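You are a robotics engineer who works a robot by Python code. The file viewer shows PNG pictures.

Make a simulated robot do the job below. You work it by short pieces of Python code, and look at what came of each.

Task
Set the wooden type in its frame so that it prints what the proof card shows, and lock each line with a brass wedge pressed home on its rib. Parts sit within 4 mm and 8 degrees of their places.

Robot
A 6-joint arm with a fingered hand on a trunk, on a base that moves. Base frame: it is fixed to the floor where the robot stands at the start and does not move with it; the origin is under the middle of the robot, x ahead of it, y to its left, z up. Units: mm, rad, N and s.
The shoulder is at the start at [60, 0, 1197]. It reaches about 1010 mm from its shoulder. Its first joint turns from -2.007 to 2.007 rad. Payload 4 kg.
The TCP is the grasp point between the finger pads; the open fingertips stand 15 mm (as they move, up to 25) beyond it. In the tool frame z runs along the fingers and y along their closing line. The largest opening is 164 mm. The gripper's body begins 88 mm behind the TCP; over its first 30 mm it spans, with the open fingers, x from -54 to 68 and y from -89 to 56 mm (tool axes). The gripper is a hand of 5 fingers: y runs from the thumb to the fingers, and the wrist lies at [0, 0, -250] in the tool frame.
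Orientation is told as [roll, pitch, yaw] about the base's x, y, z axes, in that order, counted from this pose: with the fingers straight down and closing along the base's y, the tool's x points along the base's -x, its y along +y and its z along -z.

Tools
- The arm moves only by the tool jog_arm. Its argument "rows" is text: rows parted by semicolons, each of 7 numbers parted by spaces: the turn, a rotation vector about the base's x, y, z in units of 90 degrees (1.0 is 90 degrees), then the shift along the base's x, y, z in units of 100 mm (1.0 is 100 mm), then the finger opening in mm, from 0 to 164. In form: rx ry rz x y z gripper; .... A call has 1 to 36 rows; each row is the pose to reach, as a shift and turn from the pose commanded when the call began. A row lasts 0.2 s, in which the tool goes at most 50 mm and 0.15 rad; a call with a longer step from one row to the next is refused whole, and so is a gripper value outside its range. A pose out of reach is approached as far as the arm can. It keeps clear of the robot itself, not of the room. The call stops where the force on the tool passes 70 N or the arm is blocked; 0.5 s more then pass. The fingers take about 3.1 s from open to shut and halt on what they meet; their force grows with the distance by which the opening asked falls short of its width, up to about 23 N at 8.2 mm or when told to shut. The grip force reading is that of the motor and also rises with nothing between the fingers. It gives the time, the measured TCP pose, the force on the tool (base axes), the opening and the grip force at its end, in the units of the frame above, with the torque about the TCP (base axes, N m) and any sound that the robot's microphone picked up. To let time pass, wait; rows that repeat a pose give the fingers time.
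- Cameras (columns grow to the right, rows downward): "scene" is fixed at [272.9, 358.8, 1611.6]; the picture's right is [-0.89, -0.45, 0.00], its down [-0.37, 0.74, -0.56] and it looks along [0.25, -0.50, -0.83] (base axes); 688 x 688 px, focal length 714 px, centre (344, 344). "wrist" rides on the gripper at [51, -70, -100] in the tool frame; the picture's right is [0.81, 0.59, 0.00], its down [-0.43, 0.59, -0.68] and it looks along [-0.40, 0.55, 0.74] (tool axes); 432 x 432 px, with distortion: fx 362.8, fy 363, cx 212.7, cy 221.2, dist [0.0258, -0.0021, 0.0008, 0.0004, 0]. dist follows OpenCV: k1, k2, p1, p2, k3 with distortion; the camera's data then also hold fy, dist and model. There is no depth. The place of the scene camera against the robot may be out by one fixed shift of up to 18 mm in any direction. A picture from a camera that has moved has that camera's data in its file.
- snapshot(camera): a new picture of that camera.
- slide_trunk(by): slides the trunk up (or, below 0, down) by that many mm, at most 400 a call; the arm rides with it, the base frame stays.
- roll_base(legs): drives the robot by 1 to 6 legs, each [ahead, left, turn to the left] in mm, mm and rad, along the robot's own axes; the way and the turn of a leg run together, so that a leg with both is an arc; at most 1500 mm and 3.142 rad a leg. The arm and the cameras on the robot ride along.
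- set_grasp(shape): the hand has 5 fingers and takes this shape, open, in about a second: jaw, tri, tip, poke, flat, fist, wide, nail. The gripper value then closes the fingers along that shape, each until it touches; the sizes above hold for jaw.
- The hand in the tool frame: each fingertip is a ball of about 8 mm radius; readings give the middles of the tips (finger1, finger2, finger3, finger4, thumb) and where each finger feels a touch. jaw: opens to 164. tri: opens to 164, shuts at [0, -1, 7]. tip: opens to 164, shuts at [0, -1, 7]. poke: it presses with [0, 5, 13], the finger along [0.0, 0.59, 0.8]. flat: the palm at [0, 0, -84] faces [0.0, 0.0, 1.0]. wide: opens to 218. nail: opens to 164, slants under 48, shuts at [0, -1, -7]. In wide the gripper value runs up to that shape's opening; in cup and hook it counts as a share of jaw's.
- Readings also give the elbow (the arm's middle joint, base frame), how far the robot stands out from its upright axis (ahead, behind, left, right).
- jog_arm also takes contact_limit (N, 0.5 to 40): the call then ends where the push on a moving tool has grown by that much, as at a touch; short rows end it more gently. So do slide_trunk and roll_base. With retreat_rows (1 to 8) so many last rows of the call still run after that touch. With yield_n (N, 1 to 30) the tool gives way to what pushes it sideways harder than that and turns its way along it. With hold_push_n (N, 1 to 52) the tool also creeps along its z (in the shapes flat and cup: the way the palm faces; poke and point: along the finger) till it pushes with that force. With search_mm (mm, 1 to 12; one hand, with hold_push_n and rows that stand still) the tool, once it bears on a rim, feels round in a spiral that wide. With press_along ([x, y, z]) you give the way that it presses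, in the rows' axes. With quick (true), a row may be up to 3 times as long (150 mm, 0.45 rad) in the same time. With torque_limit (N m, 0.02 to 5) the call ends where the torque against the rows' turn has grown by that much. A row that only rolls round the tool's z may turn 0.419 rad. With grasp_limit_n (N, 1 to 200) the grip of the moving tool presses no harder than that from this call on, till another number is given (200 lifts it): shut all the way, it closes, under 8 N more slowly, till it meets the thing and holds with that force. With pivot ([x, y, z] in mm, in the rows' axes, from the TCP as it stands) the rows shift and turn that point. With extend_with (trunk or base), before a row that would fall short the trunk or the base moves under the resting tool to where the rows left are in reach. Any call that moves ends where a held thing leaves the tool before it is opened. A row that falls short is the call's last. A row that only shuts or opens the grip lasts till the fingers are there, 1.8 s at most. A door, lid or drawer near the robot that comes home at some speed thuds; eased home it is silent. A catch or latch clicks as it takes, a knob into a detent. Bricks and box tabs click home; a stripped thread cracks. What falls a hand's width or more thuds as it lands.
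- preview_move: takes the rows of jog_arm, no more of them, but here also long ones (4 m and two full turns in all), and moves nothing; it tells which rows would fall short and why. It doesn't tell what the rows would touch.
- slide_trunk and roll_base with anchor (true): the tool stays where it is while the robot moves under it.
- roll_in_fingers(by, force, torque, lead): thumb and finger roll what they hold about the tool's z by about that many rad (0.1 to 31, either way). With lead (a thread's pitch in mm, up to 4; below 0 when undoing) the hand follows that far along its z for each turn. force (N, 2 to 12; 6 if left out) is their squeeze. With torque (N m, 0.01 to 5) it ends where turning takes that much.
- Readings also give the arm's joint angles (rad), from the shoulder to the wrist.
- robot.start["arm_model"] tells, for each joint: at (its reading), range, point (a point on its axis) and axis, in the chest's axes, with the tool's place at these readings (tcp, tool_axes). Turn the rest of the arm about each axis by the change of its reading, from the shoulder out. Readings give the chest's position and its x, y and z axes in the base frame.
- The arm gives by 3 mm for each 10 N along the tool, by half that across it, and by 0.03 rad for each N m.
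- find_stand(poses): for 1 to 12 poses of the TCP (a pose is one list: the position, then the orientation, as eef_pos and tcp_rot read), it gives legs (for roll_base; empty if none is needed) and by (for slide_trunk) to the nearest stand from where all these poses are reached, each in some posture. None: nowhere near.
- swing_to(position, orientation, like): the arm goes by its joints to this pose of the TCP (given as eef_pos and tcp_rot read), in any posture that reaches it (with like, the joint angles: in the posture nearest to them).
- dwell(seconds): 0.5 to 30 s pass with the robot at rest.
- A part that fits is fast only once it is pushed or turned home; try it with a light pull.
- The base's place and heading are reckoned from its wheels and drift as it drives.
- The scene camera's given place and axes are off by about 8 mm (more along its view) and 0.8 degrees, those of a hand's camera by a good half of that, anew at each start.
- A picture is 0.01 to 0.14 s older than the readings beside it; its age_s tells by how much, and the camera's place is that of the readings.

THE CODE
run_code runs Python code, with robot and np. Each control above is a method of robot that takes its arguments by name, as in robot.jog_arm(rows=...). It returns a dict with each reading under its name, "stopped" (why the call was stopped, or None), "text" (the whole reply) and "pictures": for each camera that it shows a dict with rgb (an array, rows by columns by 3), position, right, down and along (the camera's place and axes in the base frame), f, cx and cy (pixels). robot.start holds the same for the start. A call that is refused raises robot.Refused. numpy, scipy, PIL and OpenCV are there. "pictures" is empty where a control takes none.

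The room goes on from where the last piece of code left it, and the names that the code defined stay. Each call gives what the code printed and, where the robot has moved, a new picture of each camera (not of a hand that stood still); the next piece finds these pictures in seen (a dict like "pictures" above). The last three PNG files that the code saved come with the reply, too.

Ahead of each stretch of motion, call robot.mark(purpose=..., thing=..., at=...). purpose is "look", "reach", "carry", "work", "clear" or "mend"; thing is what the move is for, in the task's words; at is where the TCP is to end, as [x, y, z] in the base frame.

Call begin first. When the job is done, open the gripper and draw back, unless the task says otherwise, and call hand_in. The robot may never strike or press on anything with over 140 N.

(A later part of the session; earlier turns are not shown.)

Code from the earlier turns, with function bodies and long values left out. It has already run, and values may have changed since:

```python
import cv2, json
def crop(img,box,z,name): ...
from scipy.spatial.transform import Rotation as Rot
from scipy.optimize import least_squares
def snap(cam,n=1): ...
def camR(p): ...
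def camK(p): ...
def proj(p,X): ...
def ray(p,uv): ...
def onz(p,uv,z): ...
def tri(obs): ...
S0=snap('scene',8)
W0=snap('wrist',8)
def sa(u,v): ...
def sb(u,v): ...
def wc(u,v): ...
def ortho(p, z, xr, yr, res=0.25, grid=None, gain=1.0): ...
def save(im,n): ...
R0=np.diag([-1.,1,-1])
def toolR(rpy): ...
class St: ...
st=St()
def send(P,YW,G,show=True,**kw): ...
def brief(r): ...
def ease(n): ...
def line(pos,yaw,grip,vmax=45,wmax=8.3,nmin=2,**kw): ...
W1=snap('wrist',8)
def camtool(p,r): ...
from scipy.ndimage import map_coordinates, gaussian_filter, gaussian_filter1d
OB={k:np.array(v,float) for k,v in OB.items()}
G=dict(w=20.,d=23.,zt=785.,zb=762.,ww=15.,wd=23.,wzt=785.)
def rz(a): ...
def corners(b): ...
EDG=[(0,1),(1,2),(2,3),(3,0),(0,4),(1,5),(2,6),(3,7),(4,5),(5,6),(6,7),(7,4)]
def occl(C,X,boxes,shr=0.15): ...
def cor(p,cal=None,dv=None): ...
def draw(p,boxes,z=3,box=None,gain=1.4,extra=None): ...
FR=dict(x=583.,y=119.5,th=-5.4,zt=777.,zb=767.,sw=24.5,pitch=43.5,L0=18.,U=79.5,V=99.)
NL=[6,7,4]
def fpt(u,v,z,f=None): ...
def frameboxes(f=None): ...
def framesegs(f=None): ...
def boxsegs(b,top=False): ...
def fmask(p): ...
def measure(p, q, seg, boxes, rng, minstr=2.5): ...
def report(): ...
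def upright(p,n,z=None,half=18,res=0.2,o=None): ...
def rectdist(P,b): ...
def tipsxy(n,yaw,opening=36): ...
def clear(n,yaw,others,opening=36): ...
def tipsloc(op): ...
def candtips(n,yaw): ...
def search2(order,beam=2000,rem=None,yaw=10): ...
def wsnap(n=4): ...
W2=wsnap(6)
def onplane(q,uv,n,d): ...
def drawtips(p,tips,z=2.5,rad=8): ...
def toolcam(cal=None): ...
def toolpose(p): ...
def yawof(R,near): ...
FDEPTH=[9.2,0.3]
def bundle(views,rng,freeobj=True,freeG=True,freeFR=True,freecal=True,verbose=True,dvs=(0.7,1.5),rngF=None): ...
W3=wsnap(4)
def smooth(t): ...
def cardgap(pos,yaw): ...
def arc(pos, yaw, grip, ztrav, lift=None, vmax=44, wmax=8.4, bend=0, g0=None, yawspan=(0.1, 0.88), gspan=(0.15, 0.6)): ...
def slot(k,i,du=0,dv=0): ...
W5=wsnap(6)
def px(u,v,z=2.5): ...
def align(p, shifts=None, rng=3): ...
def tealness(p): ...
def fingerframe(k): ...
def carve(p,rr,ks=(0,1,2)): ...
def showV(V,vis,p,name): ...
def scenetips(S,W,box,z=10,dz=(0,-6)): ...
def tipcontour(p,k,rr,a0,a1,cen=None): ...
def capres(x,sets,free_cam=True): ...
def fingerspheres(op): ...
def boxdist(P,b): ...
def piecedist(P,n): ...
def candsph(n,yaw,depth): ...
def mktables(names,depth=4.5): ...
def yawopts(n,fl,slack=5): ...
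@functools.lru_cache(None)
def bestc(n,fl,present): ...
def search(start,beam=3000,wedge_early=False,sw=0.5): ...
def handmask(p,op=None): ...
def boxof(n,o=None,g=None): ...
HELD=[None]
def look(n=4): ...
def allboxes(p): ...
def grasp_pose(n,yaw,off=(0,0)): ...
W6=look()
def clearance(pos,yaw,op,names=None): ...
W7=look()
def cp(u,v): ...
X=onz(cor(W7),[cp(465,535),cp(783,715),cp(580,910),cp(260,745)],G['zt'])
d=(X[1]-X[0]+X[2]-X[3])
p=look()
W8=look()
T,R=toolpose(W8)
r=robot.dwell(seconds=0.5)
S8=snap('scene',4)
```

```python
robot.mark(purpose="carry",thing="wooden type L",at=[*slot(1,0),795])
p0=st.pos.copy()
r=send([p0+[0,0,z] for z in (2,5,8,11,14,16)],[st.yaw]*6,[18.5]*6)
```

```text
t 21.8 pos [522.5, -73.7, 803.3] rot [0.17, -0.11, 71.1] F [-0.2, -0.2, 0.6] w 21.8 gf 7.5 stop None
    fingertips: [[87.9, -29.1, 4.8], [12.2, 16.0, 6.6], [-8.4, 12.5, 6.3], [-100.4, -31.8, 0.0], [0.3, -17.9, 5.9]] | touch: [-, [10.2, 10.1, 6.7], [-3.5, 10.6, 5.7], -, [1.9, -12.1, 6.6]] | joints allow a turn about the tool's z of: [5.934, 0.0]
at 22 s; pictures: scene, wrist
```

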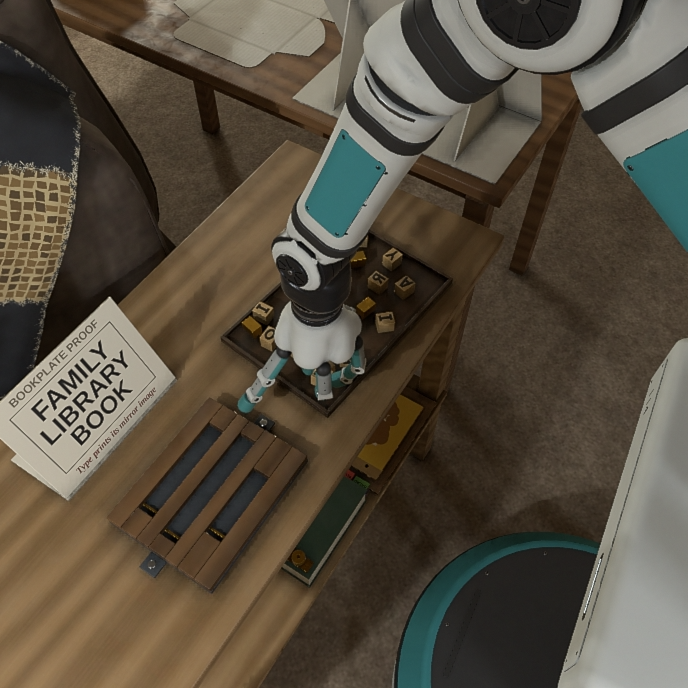

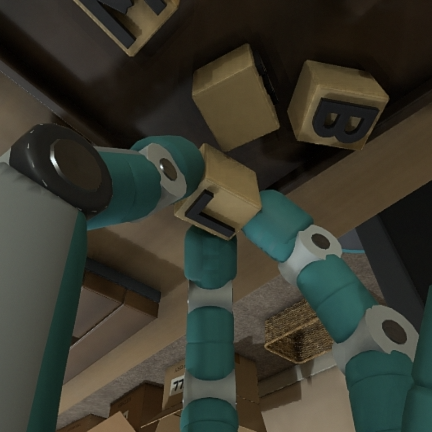

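```python
HELD[0]='L2'
def arc(pos,yaw,grip,ztrav,vmax=44,wmax=8.4,bend=0,yawend=0.88,gspan=(0.15,0.6),pre=None):
    # up, across and down in one flowing path; gives rows
    P=[];Y=[];Gp=[]
    for p,y,g in (pre or []): P.append(np.array(p,float));Y.append(y);Gp.append(g)
    a,y0,g0=(P[-1],Y[-1],Gp[-1]) if P else (st.pos.copy(),st.yaw,st.grip); b=np.array(pos,float)
    lift=ztrav-a[2]
    if lift>6:
        for f in ((0.2,0.55,0.9) if lift>20 else (0.35,0.85)): P.append(a+[0,0,lift*f]);Y.append(y0);Gp.append(g0)
        a=P[-1]
    D=np.linalg.norm((b-a)[:2]); dy=abs(yaw-y0)
    n=int(max(4,np.ceil(1.3*D/vmax)+1,np.ceil(1.13*dy/wmax/yawend)))
    t=np.arange(1,n+1)/n; s=0.6*smooth(t)+0.4*t
    for ti,si in zip(t,s):
        p=a+(b-a)*si; p[0]+=bend*np.sin(np.pi*si); zt=ztrav+5
        p[2]=a[2]+(zt-a[2])*smooth(ti/.25)+(b[2]-zt)*smooth((si-.8)/.2)
        u=min(1,ti/yawend); P.append(p); Y.append(y0+(yaw-y0)*(0.25*smooth(u)+0.75*u)); Gp.append(g0+(grip-g0)*smooth((ti-gspan[0])/(gspan[1]-gspan[0])))
    return P,Y,Gp
OFF=st.pos-np.array([0,0,16])-toolpose(W8)[0]; print(OFF)
yp=FR['th']-109.5; inh=np.array([3.5,0.4,-5.4])
xy=slot(1,0,0,1.5)-((rz(yp)@R0)@inh)[:2]
tgt=np.r_[xy,FR['zt']+15.4+8]+OFF
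for wm in (13,8.4):
    P,Y,Gp=arc(tgt,yp,18.5,820,wmax=wm)
    print(len(P),min(cardgap(p,y) for p,y in zip(P,Y)))
    try: r=send(P,Y,Gp,grasp_limit_n=5); break
    except robot.Refused as e: print('refused',e)
W9=look(6); print(align(W9))
for rg in (4,2.5): bundle([W9],rg,False,False,False,False,dvs=(2,2.5),rngF=rg)
T,R=toolpose(W9); print('dv',W9['dv'],'tool',T,yawof(R,st.yaw),'cmd',st.pos)
save(draw(W9,allboxes(W9),2.5),'a.png')
```

```text
[ 0.34 -0.16 -2.22]
21 64.38036471521448
refused row 3 steps farther than a row can; nothing moved
31 64.39929166912147
t 29.2 pos [567.8, 46.8, 809.9] rot [0.11, -0.46, -115.28] F [0.1, 0.1, -0.2] w 21.8 gf 2.9 stop None
    fingertips: [[99.2, -32.1, -0.1], [12.7, 16.1, 6.5], [-10.1, 14.6, 6.3], [-102.3, -33.9, -3.1], [-0.1, -18.5, 7.3]] | touch: [-, [9.4, 10.3, 6.3], [-3.1, 11.6, 6.0], -, [2.0, -13.1, 6.4]] | joints allow a turn about the tool's z of: [2.443, -3.491]
(np.float64(2292.856025629773), np.float64(-1.3999999999999986), np.float64(2.1000000000000014))
n 69 med [0.71]
n 73 med [0.58]
dv [-0.61 -1.48 -2.46  0.24  0.29  1.35] tool [565.94  49.55 811.34] [   0.08   -0.39 -115.14] cmd [568.14  46.35 807.63]
at 29 s; pictures: scene, wrist, a.png
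```

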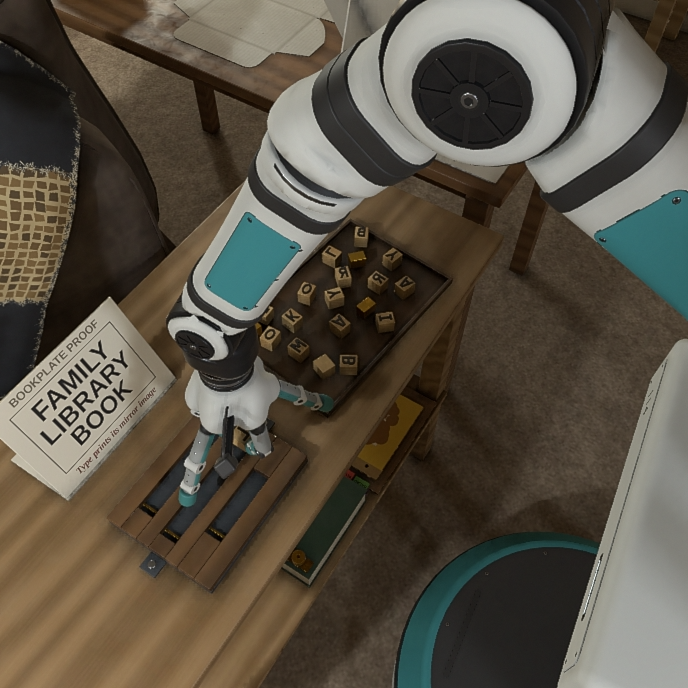

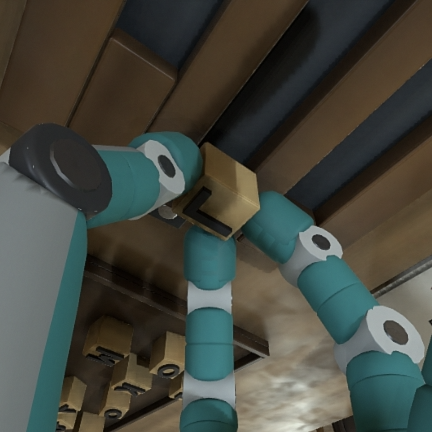

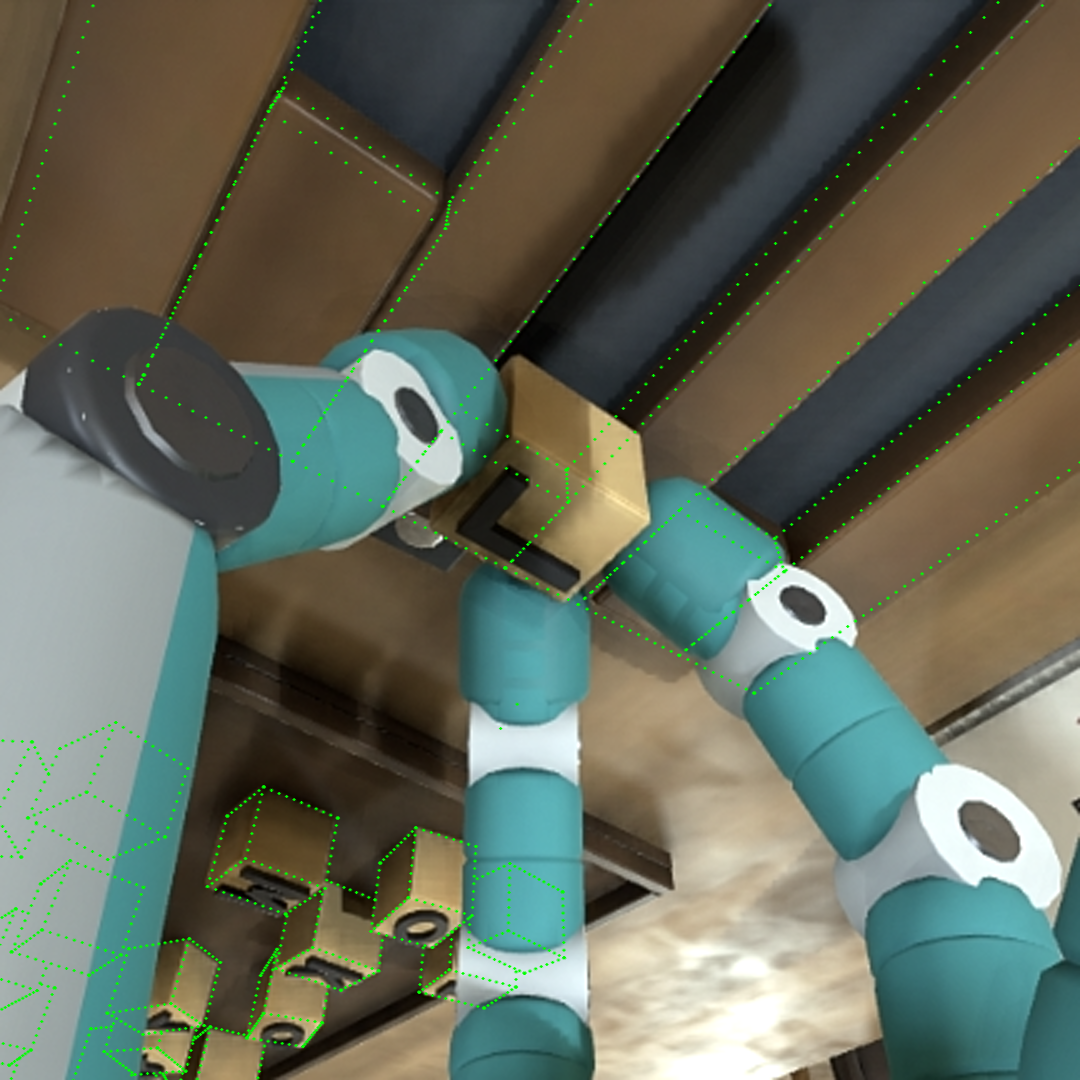

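```python
g=(np.clip(W9['f32']/255*1.6,0,1)**0.7*255).astype(np.uint8)
crop(g,(100,0,432,250),4.2,'a.png')
q=cor(W9)
save((np.clip(ortho(q,FR['zt'],(490,660),(0,160),0.15,10).astype(float)/255*1.6,0,1)**0.7*255).astype(np.uint8),'b.png')
```

```text
at 29 s; pictures: a.png, b.png
```

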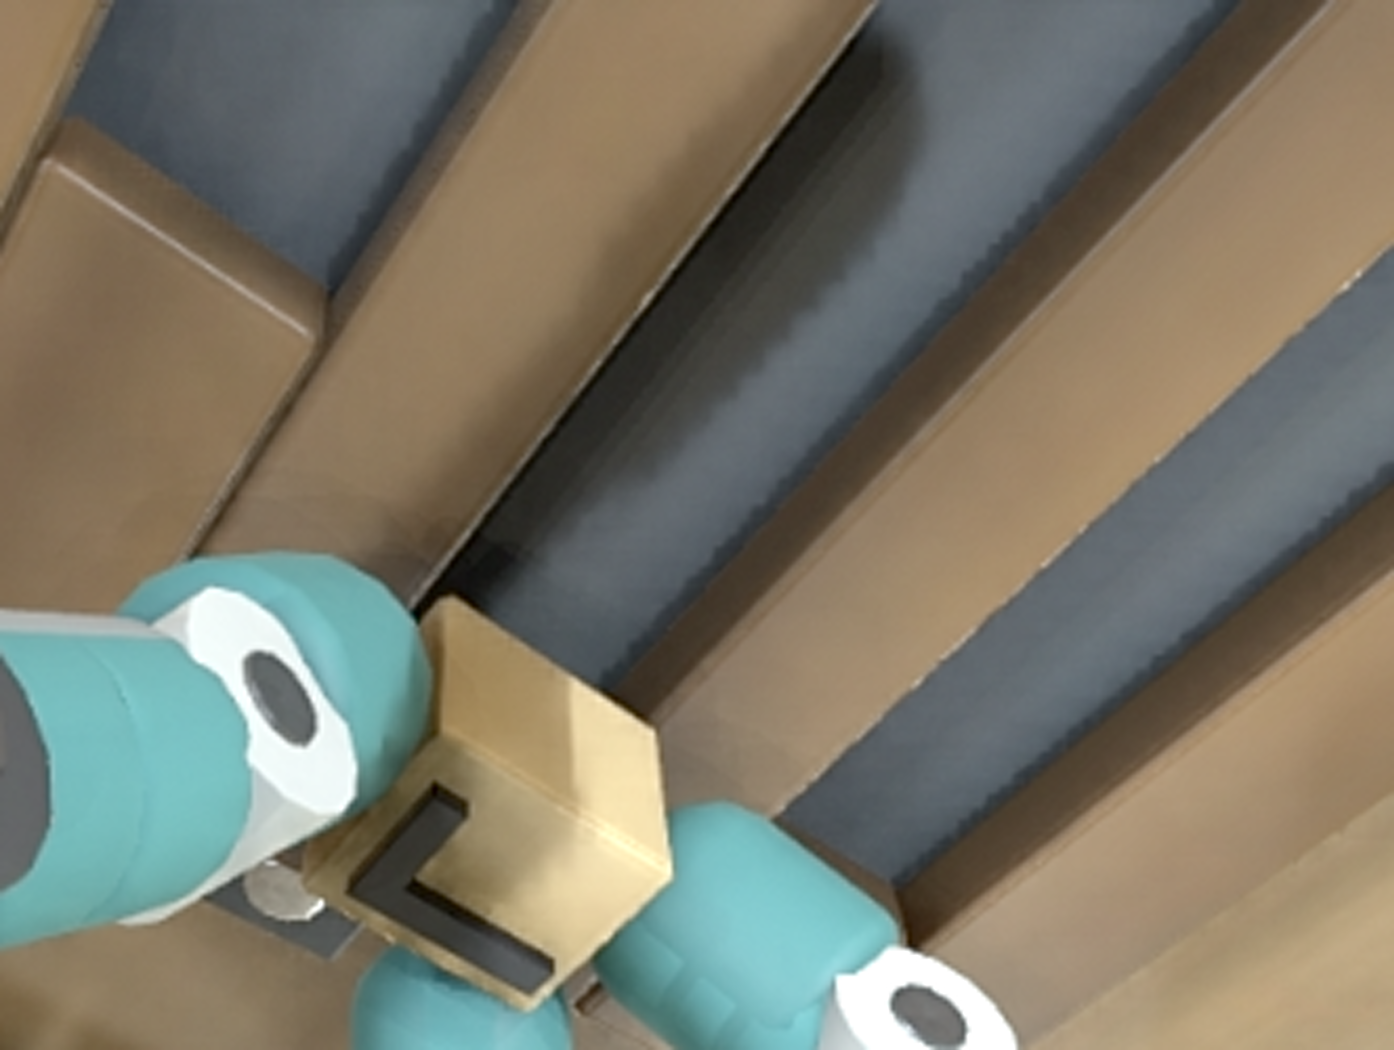

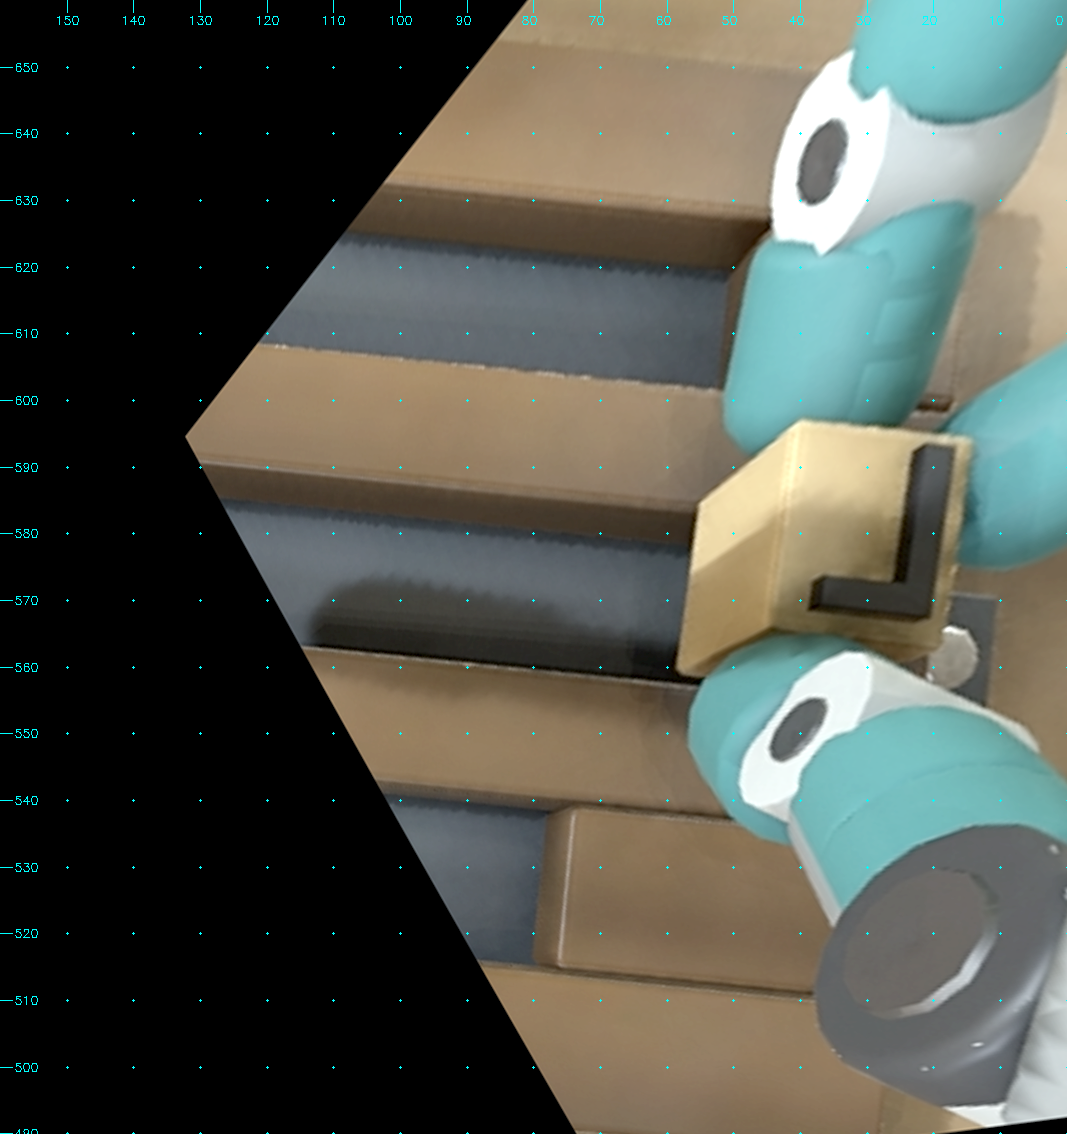

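```python
def heldcorners(x,kind):
    d,w,h=(G['wd'],G['ww'],G['wzt']-G['zb']) if kind=='W' else (G['d'],G['w'],G['zt']-G['zb'])
    c=corners((0,0,0,d,w,-h,0))   # block frame: origin in the middle of the top face, z up
    Rb=R0@rz(x[3])@Rot.from_euler('xy',x[4:6],degrees=True).as_matrix()
    return c@Rb.T+x[:3],Rb,(d,w,h)
def inhand(p,x0,kind,rngs=(5,3,2),sig=(3,3,2,8,6,6)):
    # x: middle of the top face in the tool frame, turn against the hand's yaw, two tilts
    x=np.array(x0,float); x0=x.copy(); tc=toolcam()
    pp=dict(p); pp['mask']=cv2.dilate(cv2.morphologyEx((tealness(p)>0.1).astype(np.uint8),cv2.MORPH_OPEN,np.ones((2,2),np.uint8)),np.ones((3,3),np.uint8))>0
    th=np.zeros((432,432),np.uint8); S=fingerspheres(p['r']['width'])[2]
    for X in S[2:]:
        u=proj(tc,X); cv2.circle(th,(int(u[0]),int(u[1])),int(9.5*363/np.linalg.norm(X-tc['position'])),1,-1)
    pp['mask']=pp['mask']|(th>0)
    for rg in rngs:
        c,Rb,(d,w,h)=heldcorners(x,kind); obs=[]
        ql=dict(tc); ql['position']=(tc['position']-x[:3])@Rb
        for k in('right','down','along'): ql[k]=tc[k]@Rb
        b=(0,0,0,d,w,-h,0)
        for k,sg in enumerate(boxsegs(b)):
            if kind=='W' and k>=8: continue
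            for a_,b_ in ((0,.55),(.45,1)):
                if kind=='W' and k>=4 and a_>0: continue
                s2=np.array([sg[0]+a_*(sg[1]-sg[0]),sg[0]+b_*(sg[1]-sg[0])])
                for m in measure(pp,ql,s2,[b],rg,2.0): obs.append((s2[0]+m[0]*(s2[1]-s2[0]),)+m[1:])
        Xl=np.array([o[0] for o in obs]);UV=np.array([o[1] for o in obs]);N=np.array([o[2] for o in obs]);Wt=np.minimum(1,np.array([o[3] for o in obs])/8)
        def res(x,raw=False):
            _,Rb,_=heldcorners(x,kind); e=((proj(tc,Xl@Rb.T+x[:3])-UV)*N).sum(1)
            if raw: return e
            e=e*Wt/.6; return np.r_[np.sign(e)*np.sqrt(2*np.log1p(e*e/2)),(x-x0)/sig]
        x=least_squares(res,x).x
    print('inhand',x,'n',len(obs),'med',round(float(np.median(abs(res(x,True)))),2))
    return x
def maskheld(p,x,kind):
    c=heldcorners(x,kind)[0]; m=np.zeros((432,432),np.uint8)
    cv2.fillConvexPoly(m,cv2.convexHull(np.round(proj(toolcam(),c)).astype(np.int32)),1)
    p['mask']=p['mask']|(cv2.dilate(m,np.ones((11,11),np.uint8))>0)
def drawheld(im,x,kind,z,box=(0,0)):
    c=heldcorners(x,kind)[0]; tc=toolcam()
    for i,j in EDG:
        for u in (proj(tc,c[i]+np.linspace(0,1,12)[:,None]*(c[j]-c[i]))-box[:2]+.5)*z-.5: cv2.circle(im,(int(round(u[0])),int(round(u[1]))),1,(255,0,0),-1)
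    return im
IH=inhand(W9,[3.5,0.4,-5.4,109.5,0,0],'L'); maskheld(W9,IH,'L')
W9['objs']=[n for n in W9['objs'] if n not in('L2',)]
W9['dv']*=0.6
VIEWS=[S0,W0,W1,W2,W3,W5,W6,W9]
W5['objs']=[n for n in W5['objs'] if n!='L2']; W6['objs']=[n for n in W6['objs'] if n!='L2']
for rg in (6,4): bundle([W9],rg,False,False,False,False,dvs=(2,2.5),rngF=rg)
for p in VIEWS: p['rs']=1
for rg in (2.5,2.5,2): bundle(VIEWS,rg,rngF=rg)
report(); print([p['dv'] for p in VIEWS[1:]])
save(drawheld(draw(W9,allboxes(W9),2.5),IH,'L',2.5),'a.png')
save(drawheld(draw(W9,[],8,(150,120,290,260)),IH,'L',8,(150,120)),'b.png')
```

```text
inhand [  2.69  -0.12  -5.05 107.71   0.49  -0.32] n 25 med 0.26
n 73 med [0.63]
n 71 med [0.36]
n 1242 med [0.23, 0.21, 0.18, 0.22, 0.25, 0.27, 0.28, 0.27]
n 1242 med [0.23, 0.21, 0.18, 0.23, 0.24, 0.3, 0.3, 0.31]
n 1241 med [0.2, 0.2, 0.18, 0.23, 0.25, 0.28, 0.32, 0.29]
CAL {'w': array([ 0.11,  1.89,  2.69,  3.61, -8.3 ,  4.32]), 's': array([ 0.36, -3.73, -9.01, -0.91, -6.04, -0.28])}
{'w': 19.77, 'd': 23.79, 'zt': 794.31, 'zb': 773.53, 'ww': 16.23, 'wd': 24.19, 'wzt': 794.0}
{'x': 577.06, 'y': 117.85, 'th': -5.87, 'zt': 786.5, 'zb': 777.1, 'sw': 26.32, 'pitch': 43.92, 'L0': 18.95, 'U': 79.07, 'V': 99.5}
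[array([-0.27, -0.21,  0.16,  0.96,  0.18, -1.16]), array([ 0.94, -0.79, -0.41, -1.55, -0.54,  0.27]), array([-0.08,  0.98, -0.32, -0.11, -0.51,  0.48]), array([-0.28,  0.21,  0.43,  0.22,  0.6 , -0.38]), array([ 0.17,  0.52,  0.22,  0.5 ,  0.  , -0.04]), array([-0.26, -0.18, -0.67,  0.01, -0.32,  0.52]), array([-0.47, -0.42,  0.74,  0.2 ,  0.24,  0.56])]
at 29 s; pictures: a.png, b.png
```

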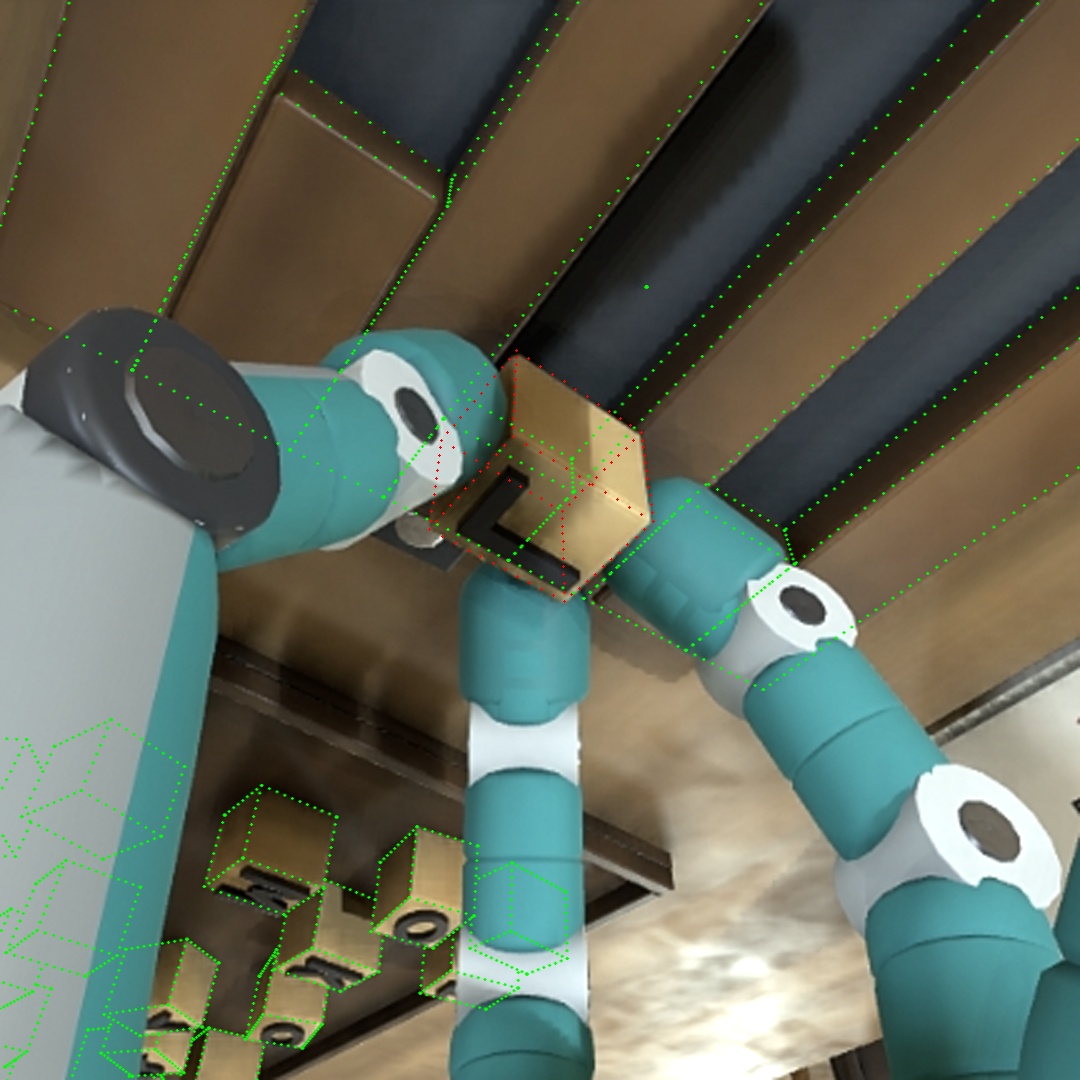

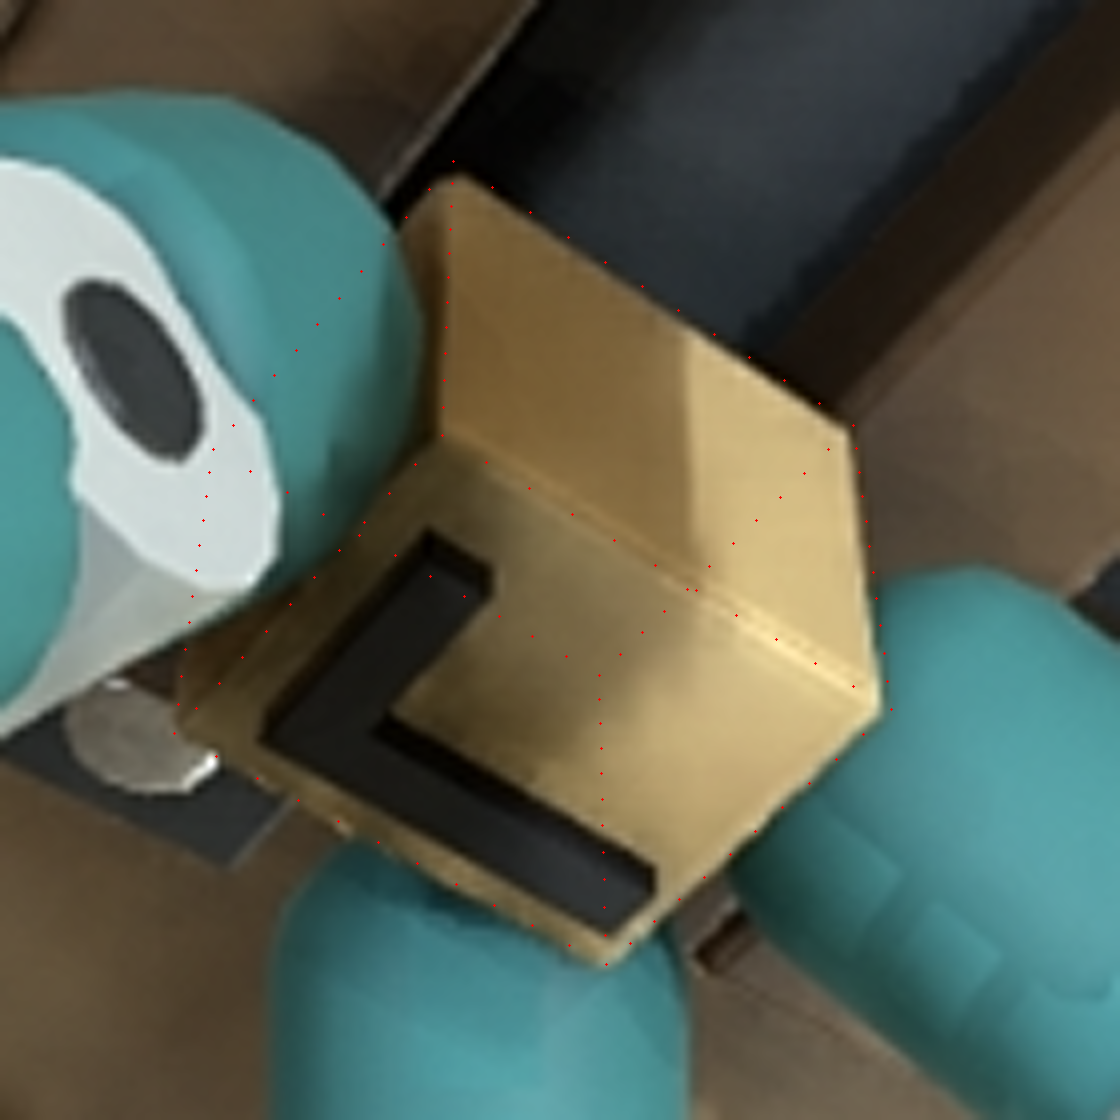

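```python
def uprofile(p,v0,v1,z,u0=-85,u1=85):
    q=cor(p); us=np.arange(u0,u1,.1); vs=np.linspace(v0,v1,20)
    U,Vv=np.meshgrid(us,vs); X=np.stack([U,Vv,0*U],-1)@rz(FR['th']).T+[FR['x'],FR['y'],z]; uv=proj(q,X)
    im=np.stack([map_coordinates(p['f32'][...,c],[uv[...,1],uv[...,0]],order=1,cval=np.nan) for c in range(3)],-1)
    return us,np.nanmedian(im,0)
import warnings; warnings.filterwarnings('ignore')
C=(cor(W9)['position']-[FR['x'],FR['y'],FR['zt']])@rz(FR['th']); print('camera in frame',C)
for v0,v1 in ((-37,-28),(-56,-46)):
    us,pr=uprofile(W9,v0,v1,FR['zt']); g=np.linalg.norm(gaussian_filter1d(np.sqrt(pr+2)*10,2,axis=0,order=1),axis=1)*10
    lum=pr.mean(1); dl=gaussian_filter1d(lum,2,order=1)
    print(v0,[(round(us[i],1),round(g[i]),'+' if dl[i]>0 else '-') for i in range(1,len(us)-1) if g[i]>g[i-1] and g[i]>=g[i+1] and g[i]>12])
def fview(p,z,ur,vr,res=.08,gain=1.6):
    q=cor(p); us=np.arange(ur[1],ur[0],-res); vs=np.arange(vr[1],vr[0],-res); Vv,U=np.meshgrid(vs,us)
    X=np.stack([U,Vv,0*U],-1)@rz(FR['th']).T+[FR['x'],FR['y'],z]; uv=proj(q,X).astype(np.float32)
    im=(np.clip(cv2.remap(p['f32'],uv[...,0],uv[...,1],cv2.INTER_CUBIC)/255*gain,0,1)**.7*255).astype(np.uint8)
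    for u in np.arange(np.ceil(ur[0]/5)*5,ur[1],5):
        r_=int(round((ur[1]-u)/res)); cv2.putText(im,'%d'%u,(0,r_+4),0,.4,(0,255,255))
        for v in np.arange(np.ceil(vr[0]/5)*5,vr[1],5): cv2.circle(im,(int(round((vr[1]-v)/res)),r_),1,(0,255,255),-1)
    for v in np.arange(np.ceil(vr[0]/5)*5,vr[1],5): cv2.putText(im,'%d'%v,(int(round((vr[1]-v)/res))-10,12),0,.4,(0,255,255))
    return im
save(fview(W9,FR['zt'],(-62,62),(-80,-20),.1),'a.png')
```

```text
camera in frame [-49.92  -1.74 122.1 ]
-37 [(np.float64(-34.1), 28, '-'), (np.float64(-32.5), 24, '+'), (np.float64(-30.8), 37, '+'), (np.float64(-12.8), 31, '+'), (np.float64(-12.0), 114, '-'), (np.float64(-11.4), 29, '+'), (np.float64(-8.1), 13, '+'), (np.float64(-1.5), 15, '+'), (np.float64(6.8), 24, '-'), (np.float64(13.1), 40, '+'), (np.float64(14.9), 13, '+'), (np.float64(31.7), 44, '-'), (np.float64(47.8), 24, '-'), (np.float64(57.1), 39, '+'), (np.float64(79.9), 15, '+')]
-56 [(np.float64(-79.3), 37, '-'), (np.float64(-56.6), 47, '-'), (np.float64(-55.4), 45, '+'), (np.float64(-31.8), 42, '-'), (np.float64(-30.7), 44, '+'), (np.float64(-12.8), 23, '+'), (np.float64(-12.0), 94, '-'), (np.float64(-11.3), 25, '+'), (np.float64(-6.4), 14, '+'), (np.float64(-4.7), 15, '+'), (np.float64(6.8), 24, '-'), (np.float64(13.2), 39, '+'), (np.float64(14.9), 16, '+'), (np.float64(31.7), 43, '-'), (np.float64(47.8), 23, '-'), (np.float64(57.2), 35, '+'), (np.float64(59.3), 12, '+')]
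at 29 s; pictures: a.png
```

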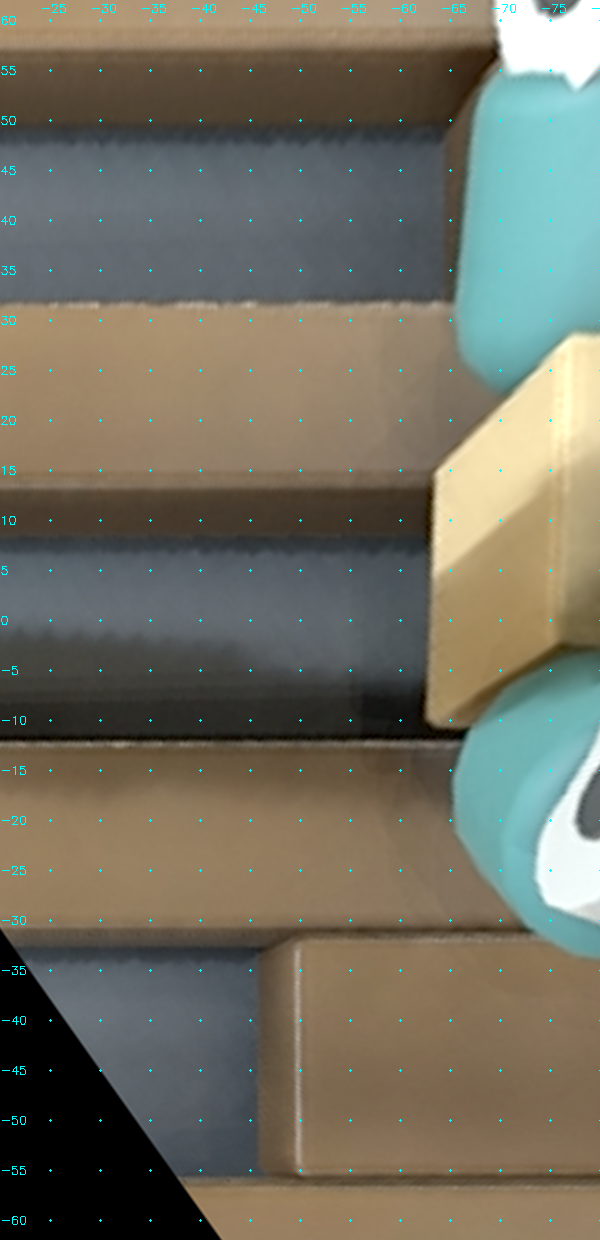

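```python
c=fpt(0.55,0,0); FR.update(x=c[0],y=c[1],sw=25.2,pitch=44.0,zb=FR['zt']-9.7,L0=19.0,U=79.3); FDEPTH[0]=9.7
def framesegs(f=None):
    f=FR if f is None else f; S=[]; p,s=f['pitch'],f['sw']/2; zt,zb=f['zt'],f['zb']
    for k,n in enumerate(NL):
        u=(1-k)*p; L=(n*20+f['L0'])/2; vs=np.linspace(-L+1,L-2,n+1)
        for sg in(-1,1):
            for a,b in zip(vs[:-1],vs[1:]): S.append((fpt(u+sg*s,a,zt,f),fpt(u+sg*s,b,zt,f)))
        S.append((fpt(u-s,-L,zt,f),fpt(u+s,-L,zt,f))); S.append((fpt(u-s,-L,zb,f),fpt(u+s,-L,zb,f))); S.append((fpt(u-s,L,zt,f),fpt(u+s,L,zt,f)))
    for sg in(-1,1):
        for a,b in((-1,-.5),(-.5,0),(0,.5),(.5,1)):
            S.append((fpt(sg*f['U'],a*f['V'],zt,f),fpt(sg*f['U'],b*f['V'],zt,f)))
            S.append((fpt(a*f['U'],sg*f['V'],zt,f),fpt(b*f['U'],sg*f['V'],zt,f)))
    return np.array(S)
def toframe(X): return (np.asarray(X)-[FR['x'],FR['y'],FR['zt']])@rz(FR['th'])
def heldstate(p,x,kind,show=True):
    T,R=toolpose(p); c,Rb,_=heldcorners(x,kind); cf=toframe(c@R.T+T); Rw=rz(FR['th']).T@R@Rb
    e=np.degrees(Rot.from_matrix(Rw).as_euler('xyz')); 
    if abs(e[2])>90: e[2]-=180*np.sign(e[2])
    if show: print('foot u,v,h',cf[4:].mean(0),'top',cf[:4].mean(0),'turn',e)
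    return cf[4:].mean(0),e,cf
def localize(p,free=False,rngs=(4,2.5),dvs=(1.2,1.5)):
    for rg in rngs: bundle([p],rg,free,False,False,False,dvs=dvs,rngF=rg,verbose=(rg==rngs[-1]))
    T,R=toolpose(p); print('dv',p['dv'][:3]@camR(p),p['dv'][3:],'tool',T,yawof(R,st.yaw),'cmd-meas',st.pos-T)
localize(W9); foot,e,cf=heldstate(W9,IH,'L')
def framemove(foot,e,goal,x):
    # shift of the TCP and change of yaw that bring the held piece's foot to goal (u,v,h), square
    dyaw=-e[2]; off=(rz(st.yaw)@R0)@x[:3]
    d=rz(FR['th'])@(np.array(goal)-foot)-(rz(dyaw)@off-off)
    return d,dyaw
d,dyaw=framemove(foot,e,[0,-69.5+1.5,1.5],IH); print(d,dyaw)
r=line(st.pos+d,st.yaw+dyaw,18.5,nmin=3)
W10=look(6); IH=inhand(W10,IH,'L'); maskheld(W10,IH,'L'); localize(W10); foot,e,cf=heldstate(W10,IH,'L')
save(drawheld(draw(W10,allboxes(W10),2.5),IH,'L',2.5),'a.png')
save(fview(W10,FR['zt'],(-35,35),(-95,-35),.07),'b.png')
```

```text
n 84 med [0.24]
dv [-0.32 -0.44 -0.74] [-0.05  0.02  0.23] tool [567.51  47.03 809.78] [   0.1    -0.33 -115.18] cmd-meas [ 0.64 -0.68 -2.15]
foot u,v,h [ -1.91 -68.77   7.54] top [ -2.02 -68.82  28.32] turn [ 0.15 -0.31 -1.6 ]
[ 2.05  0.55 -6.04] 1.5983659666000753
t 30.1 pos [570.5, 48.2, 803.8] rot [0.29, -0.17, -113.73] F [-0.3, 0.6, -0.2] w 21.1 gf 3.0 stop None
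    fingertips: [[100.2, -32.9, -0.9], [11.1, 15.7, 7.4], [-10.1, 14.6, 6.3], [-102.3, -33.9, -3.1], [-0.1, -18.3, 6.1]] | touch: [-, [8.9, 11.2, 6.3], [-4.5, 12.3, 6.5], -, [1.8, -12.3, 6.0]] | joints allow a turn about the tool's z of: [2.443, -3.491]
inhand [  2.31   0.74  -4.99 107.39  -0.04   0.66] n 24 med 0.25
n 81 med [0.28]
dv [-0.15  0.99 -0.29] [0.56 0.13 0.94] tool [570.01  47.06 803.92] [   0.44   -0.07 -113.67] cmd-meas [ 0.18 -0.17 -2.34]
foot u,v,h [  0.97 -69.24   1.64] top [  1.06 -69.15  22.41] turn [-0.24  0.26 -0.42]
at 30 s; pictures: scene, wrist, a.png, b.png
```

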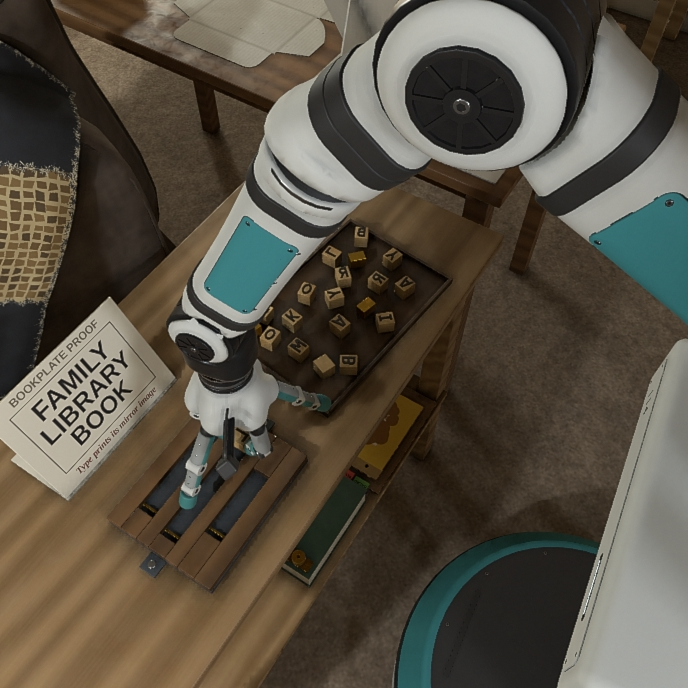

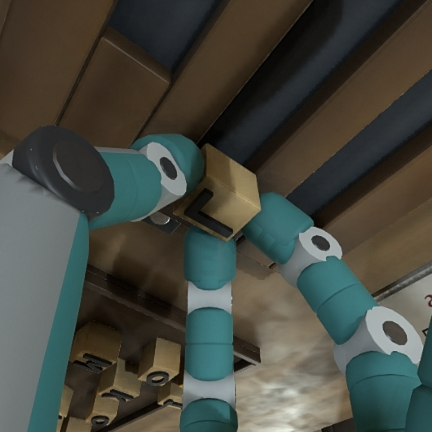

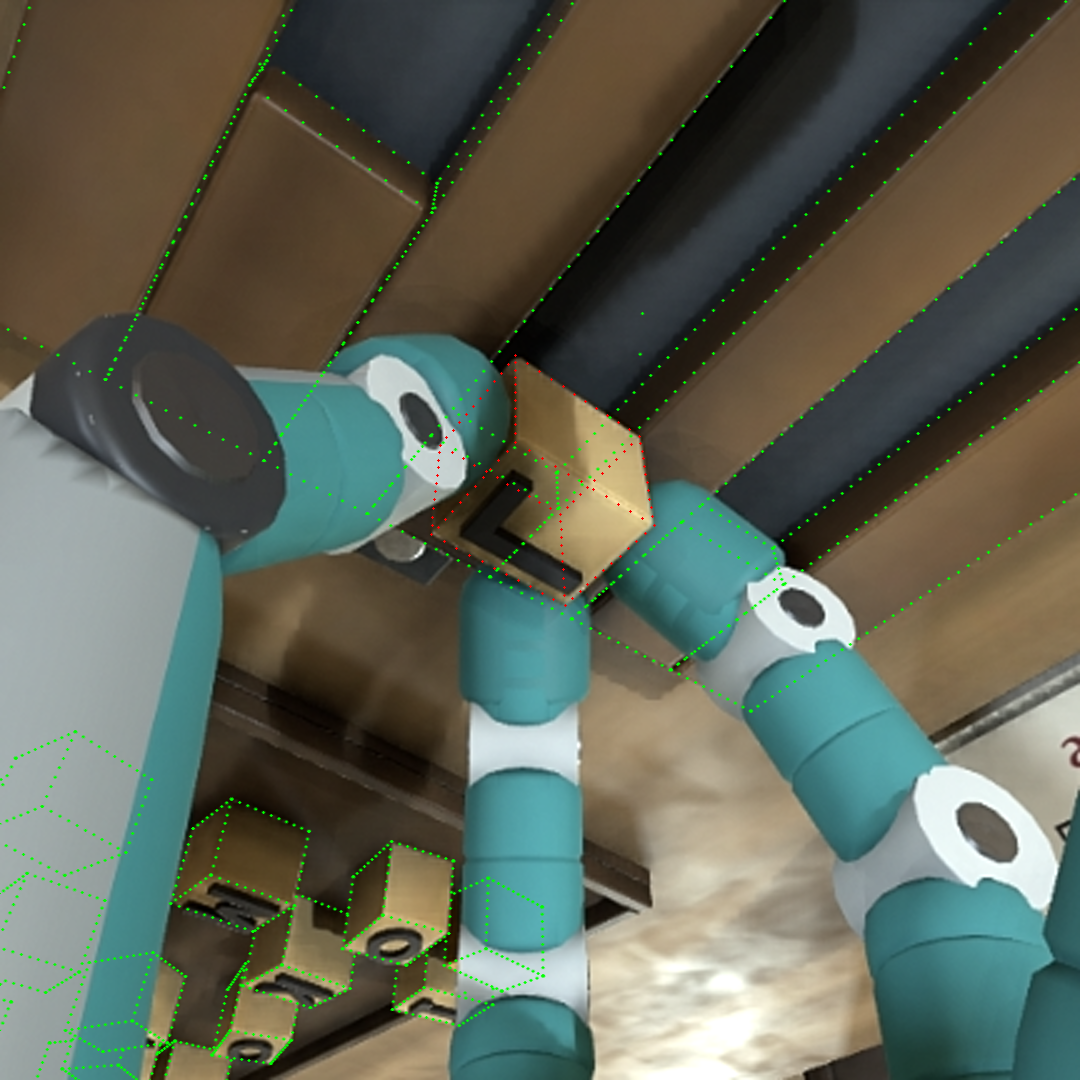

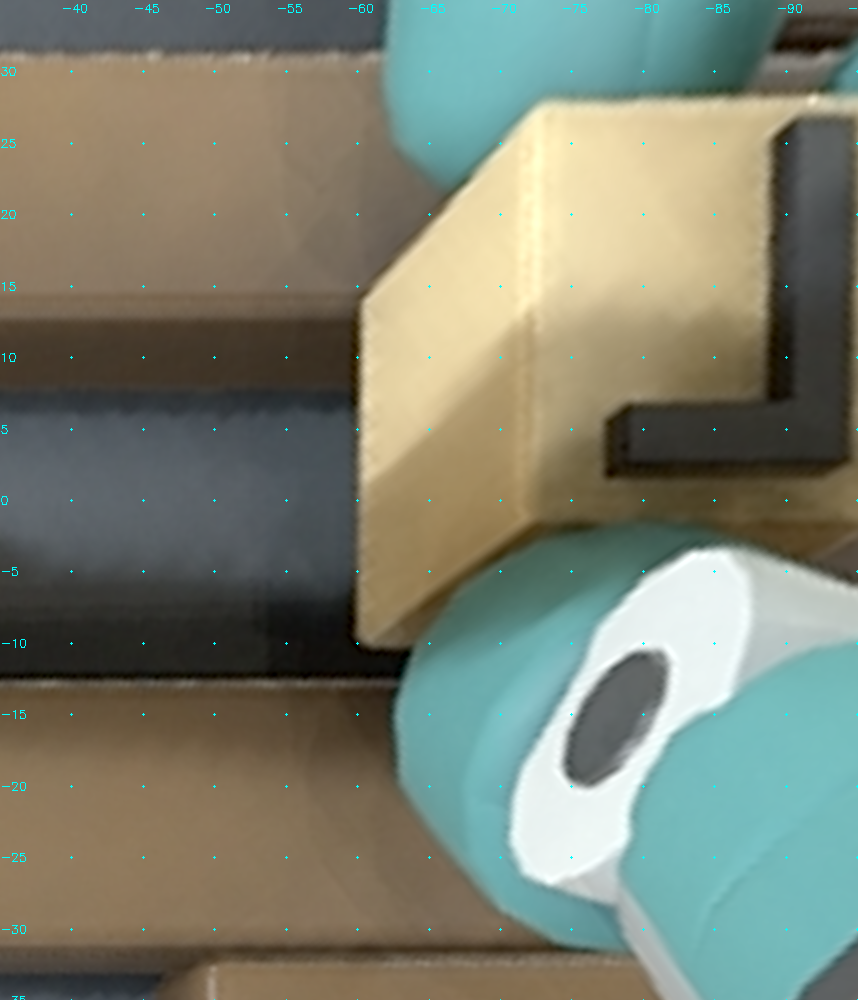

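```python
d,dyaw=framemove(foot,e,[0,-69.5+1.5,foot[2]],IH); p0=st.pos+d
P=[p0+[0,0,-z] for z in (0.3,1.2,2.2,3.4,4.6,5.8,6.8,7.8,8.8,9.8,10.8)]
r=send(P,[st.yaw+dyaw]*len(P),[18.5]*len(P),contact_limit=2)
W11=look(6); IH=inhand(W11,IH,'L'); maskheld(W11,IH,'L'); localize(W11); foot,e,cf=heldstate(W11,IH,'L')
save(drawheld(draw(W11,allboxes(W11),2.5),IH,'L',2.5),'a.png')
save(fview(W11,FR['zt'],(-35,35),(-95,-35),.07),'b.png')
```

```text
t 33.0 pos [569.0, 48.6, 794.5] rot [0.29, -0.29, -113.16] F [0.5, 0.2, -0.2] w 21.1 gf 3.6 stop stopped in row 11: the force on the tool changed by as much as was asked; the commanded pose now lies on the row's line, as far along as the tool got
    fingertips: [[98.3, -32.8, 0.7], [11.1, 15.7, 7.4], [-10.1, 14.6, 6.3], [-102.3, -33.9, -3.1], [-0.1, -18.3, 6.1]] | touch: [-, [9.8, 10.9, 7.2], [-2.8, 11.9, 6.1], -, [1.8, -11.9, 6.9]] | joints allow a turn about the tool's z of: [2.443, -3.491] | stopped in row 11: the force on the tool changed by as much as was asked; the commanded pose now lies on the row's line, as far along as the tool got
inhand [  2.03   1.08  -4.52 107.25   0.06  -0.28] n 25 med 0.26
n 74 med [0.3]
dv [-0.03  0.33  0.1 ] [0.48 0.14 0.43] tool [569.07  48.63 795.79] [   0.31   -0.12 -113.17] cmd-meas [-0.07 -0.03 -1.29]
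foot u,v,h [  0.39 -68.1   -6.95] top [  0.19 -68.05  13.82] turn [-0.14 -0.55 -0.05]
at 33 s; pictures: scene, wrist, a.png, b.png
```

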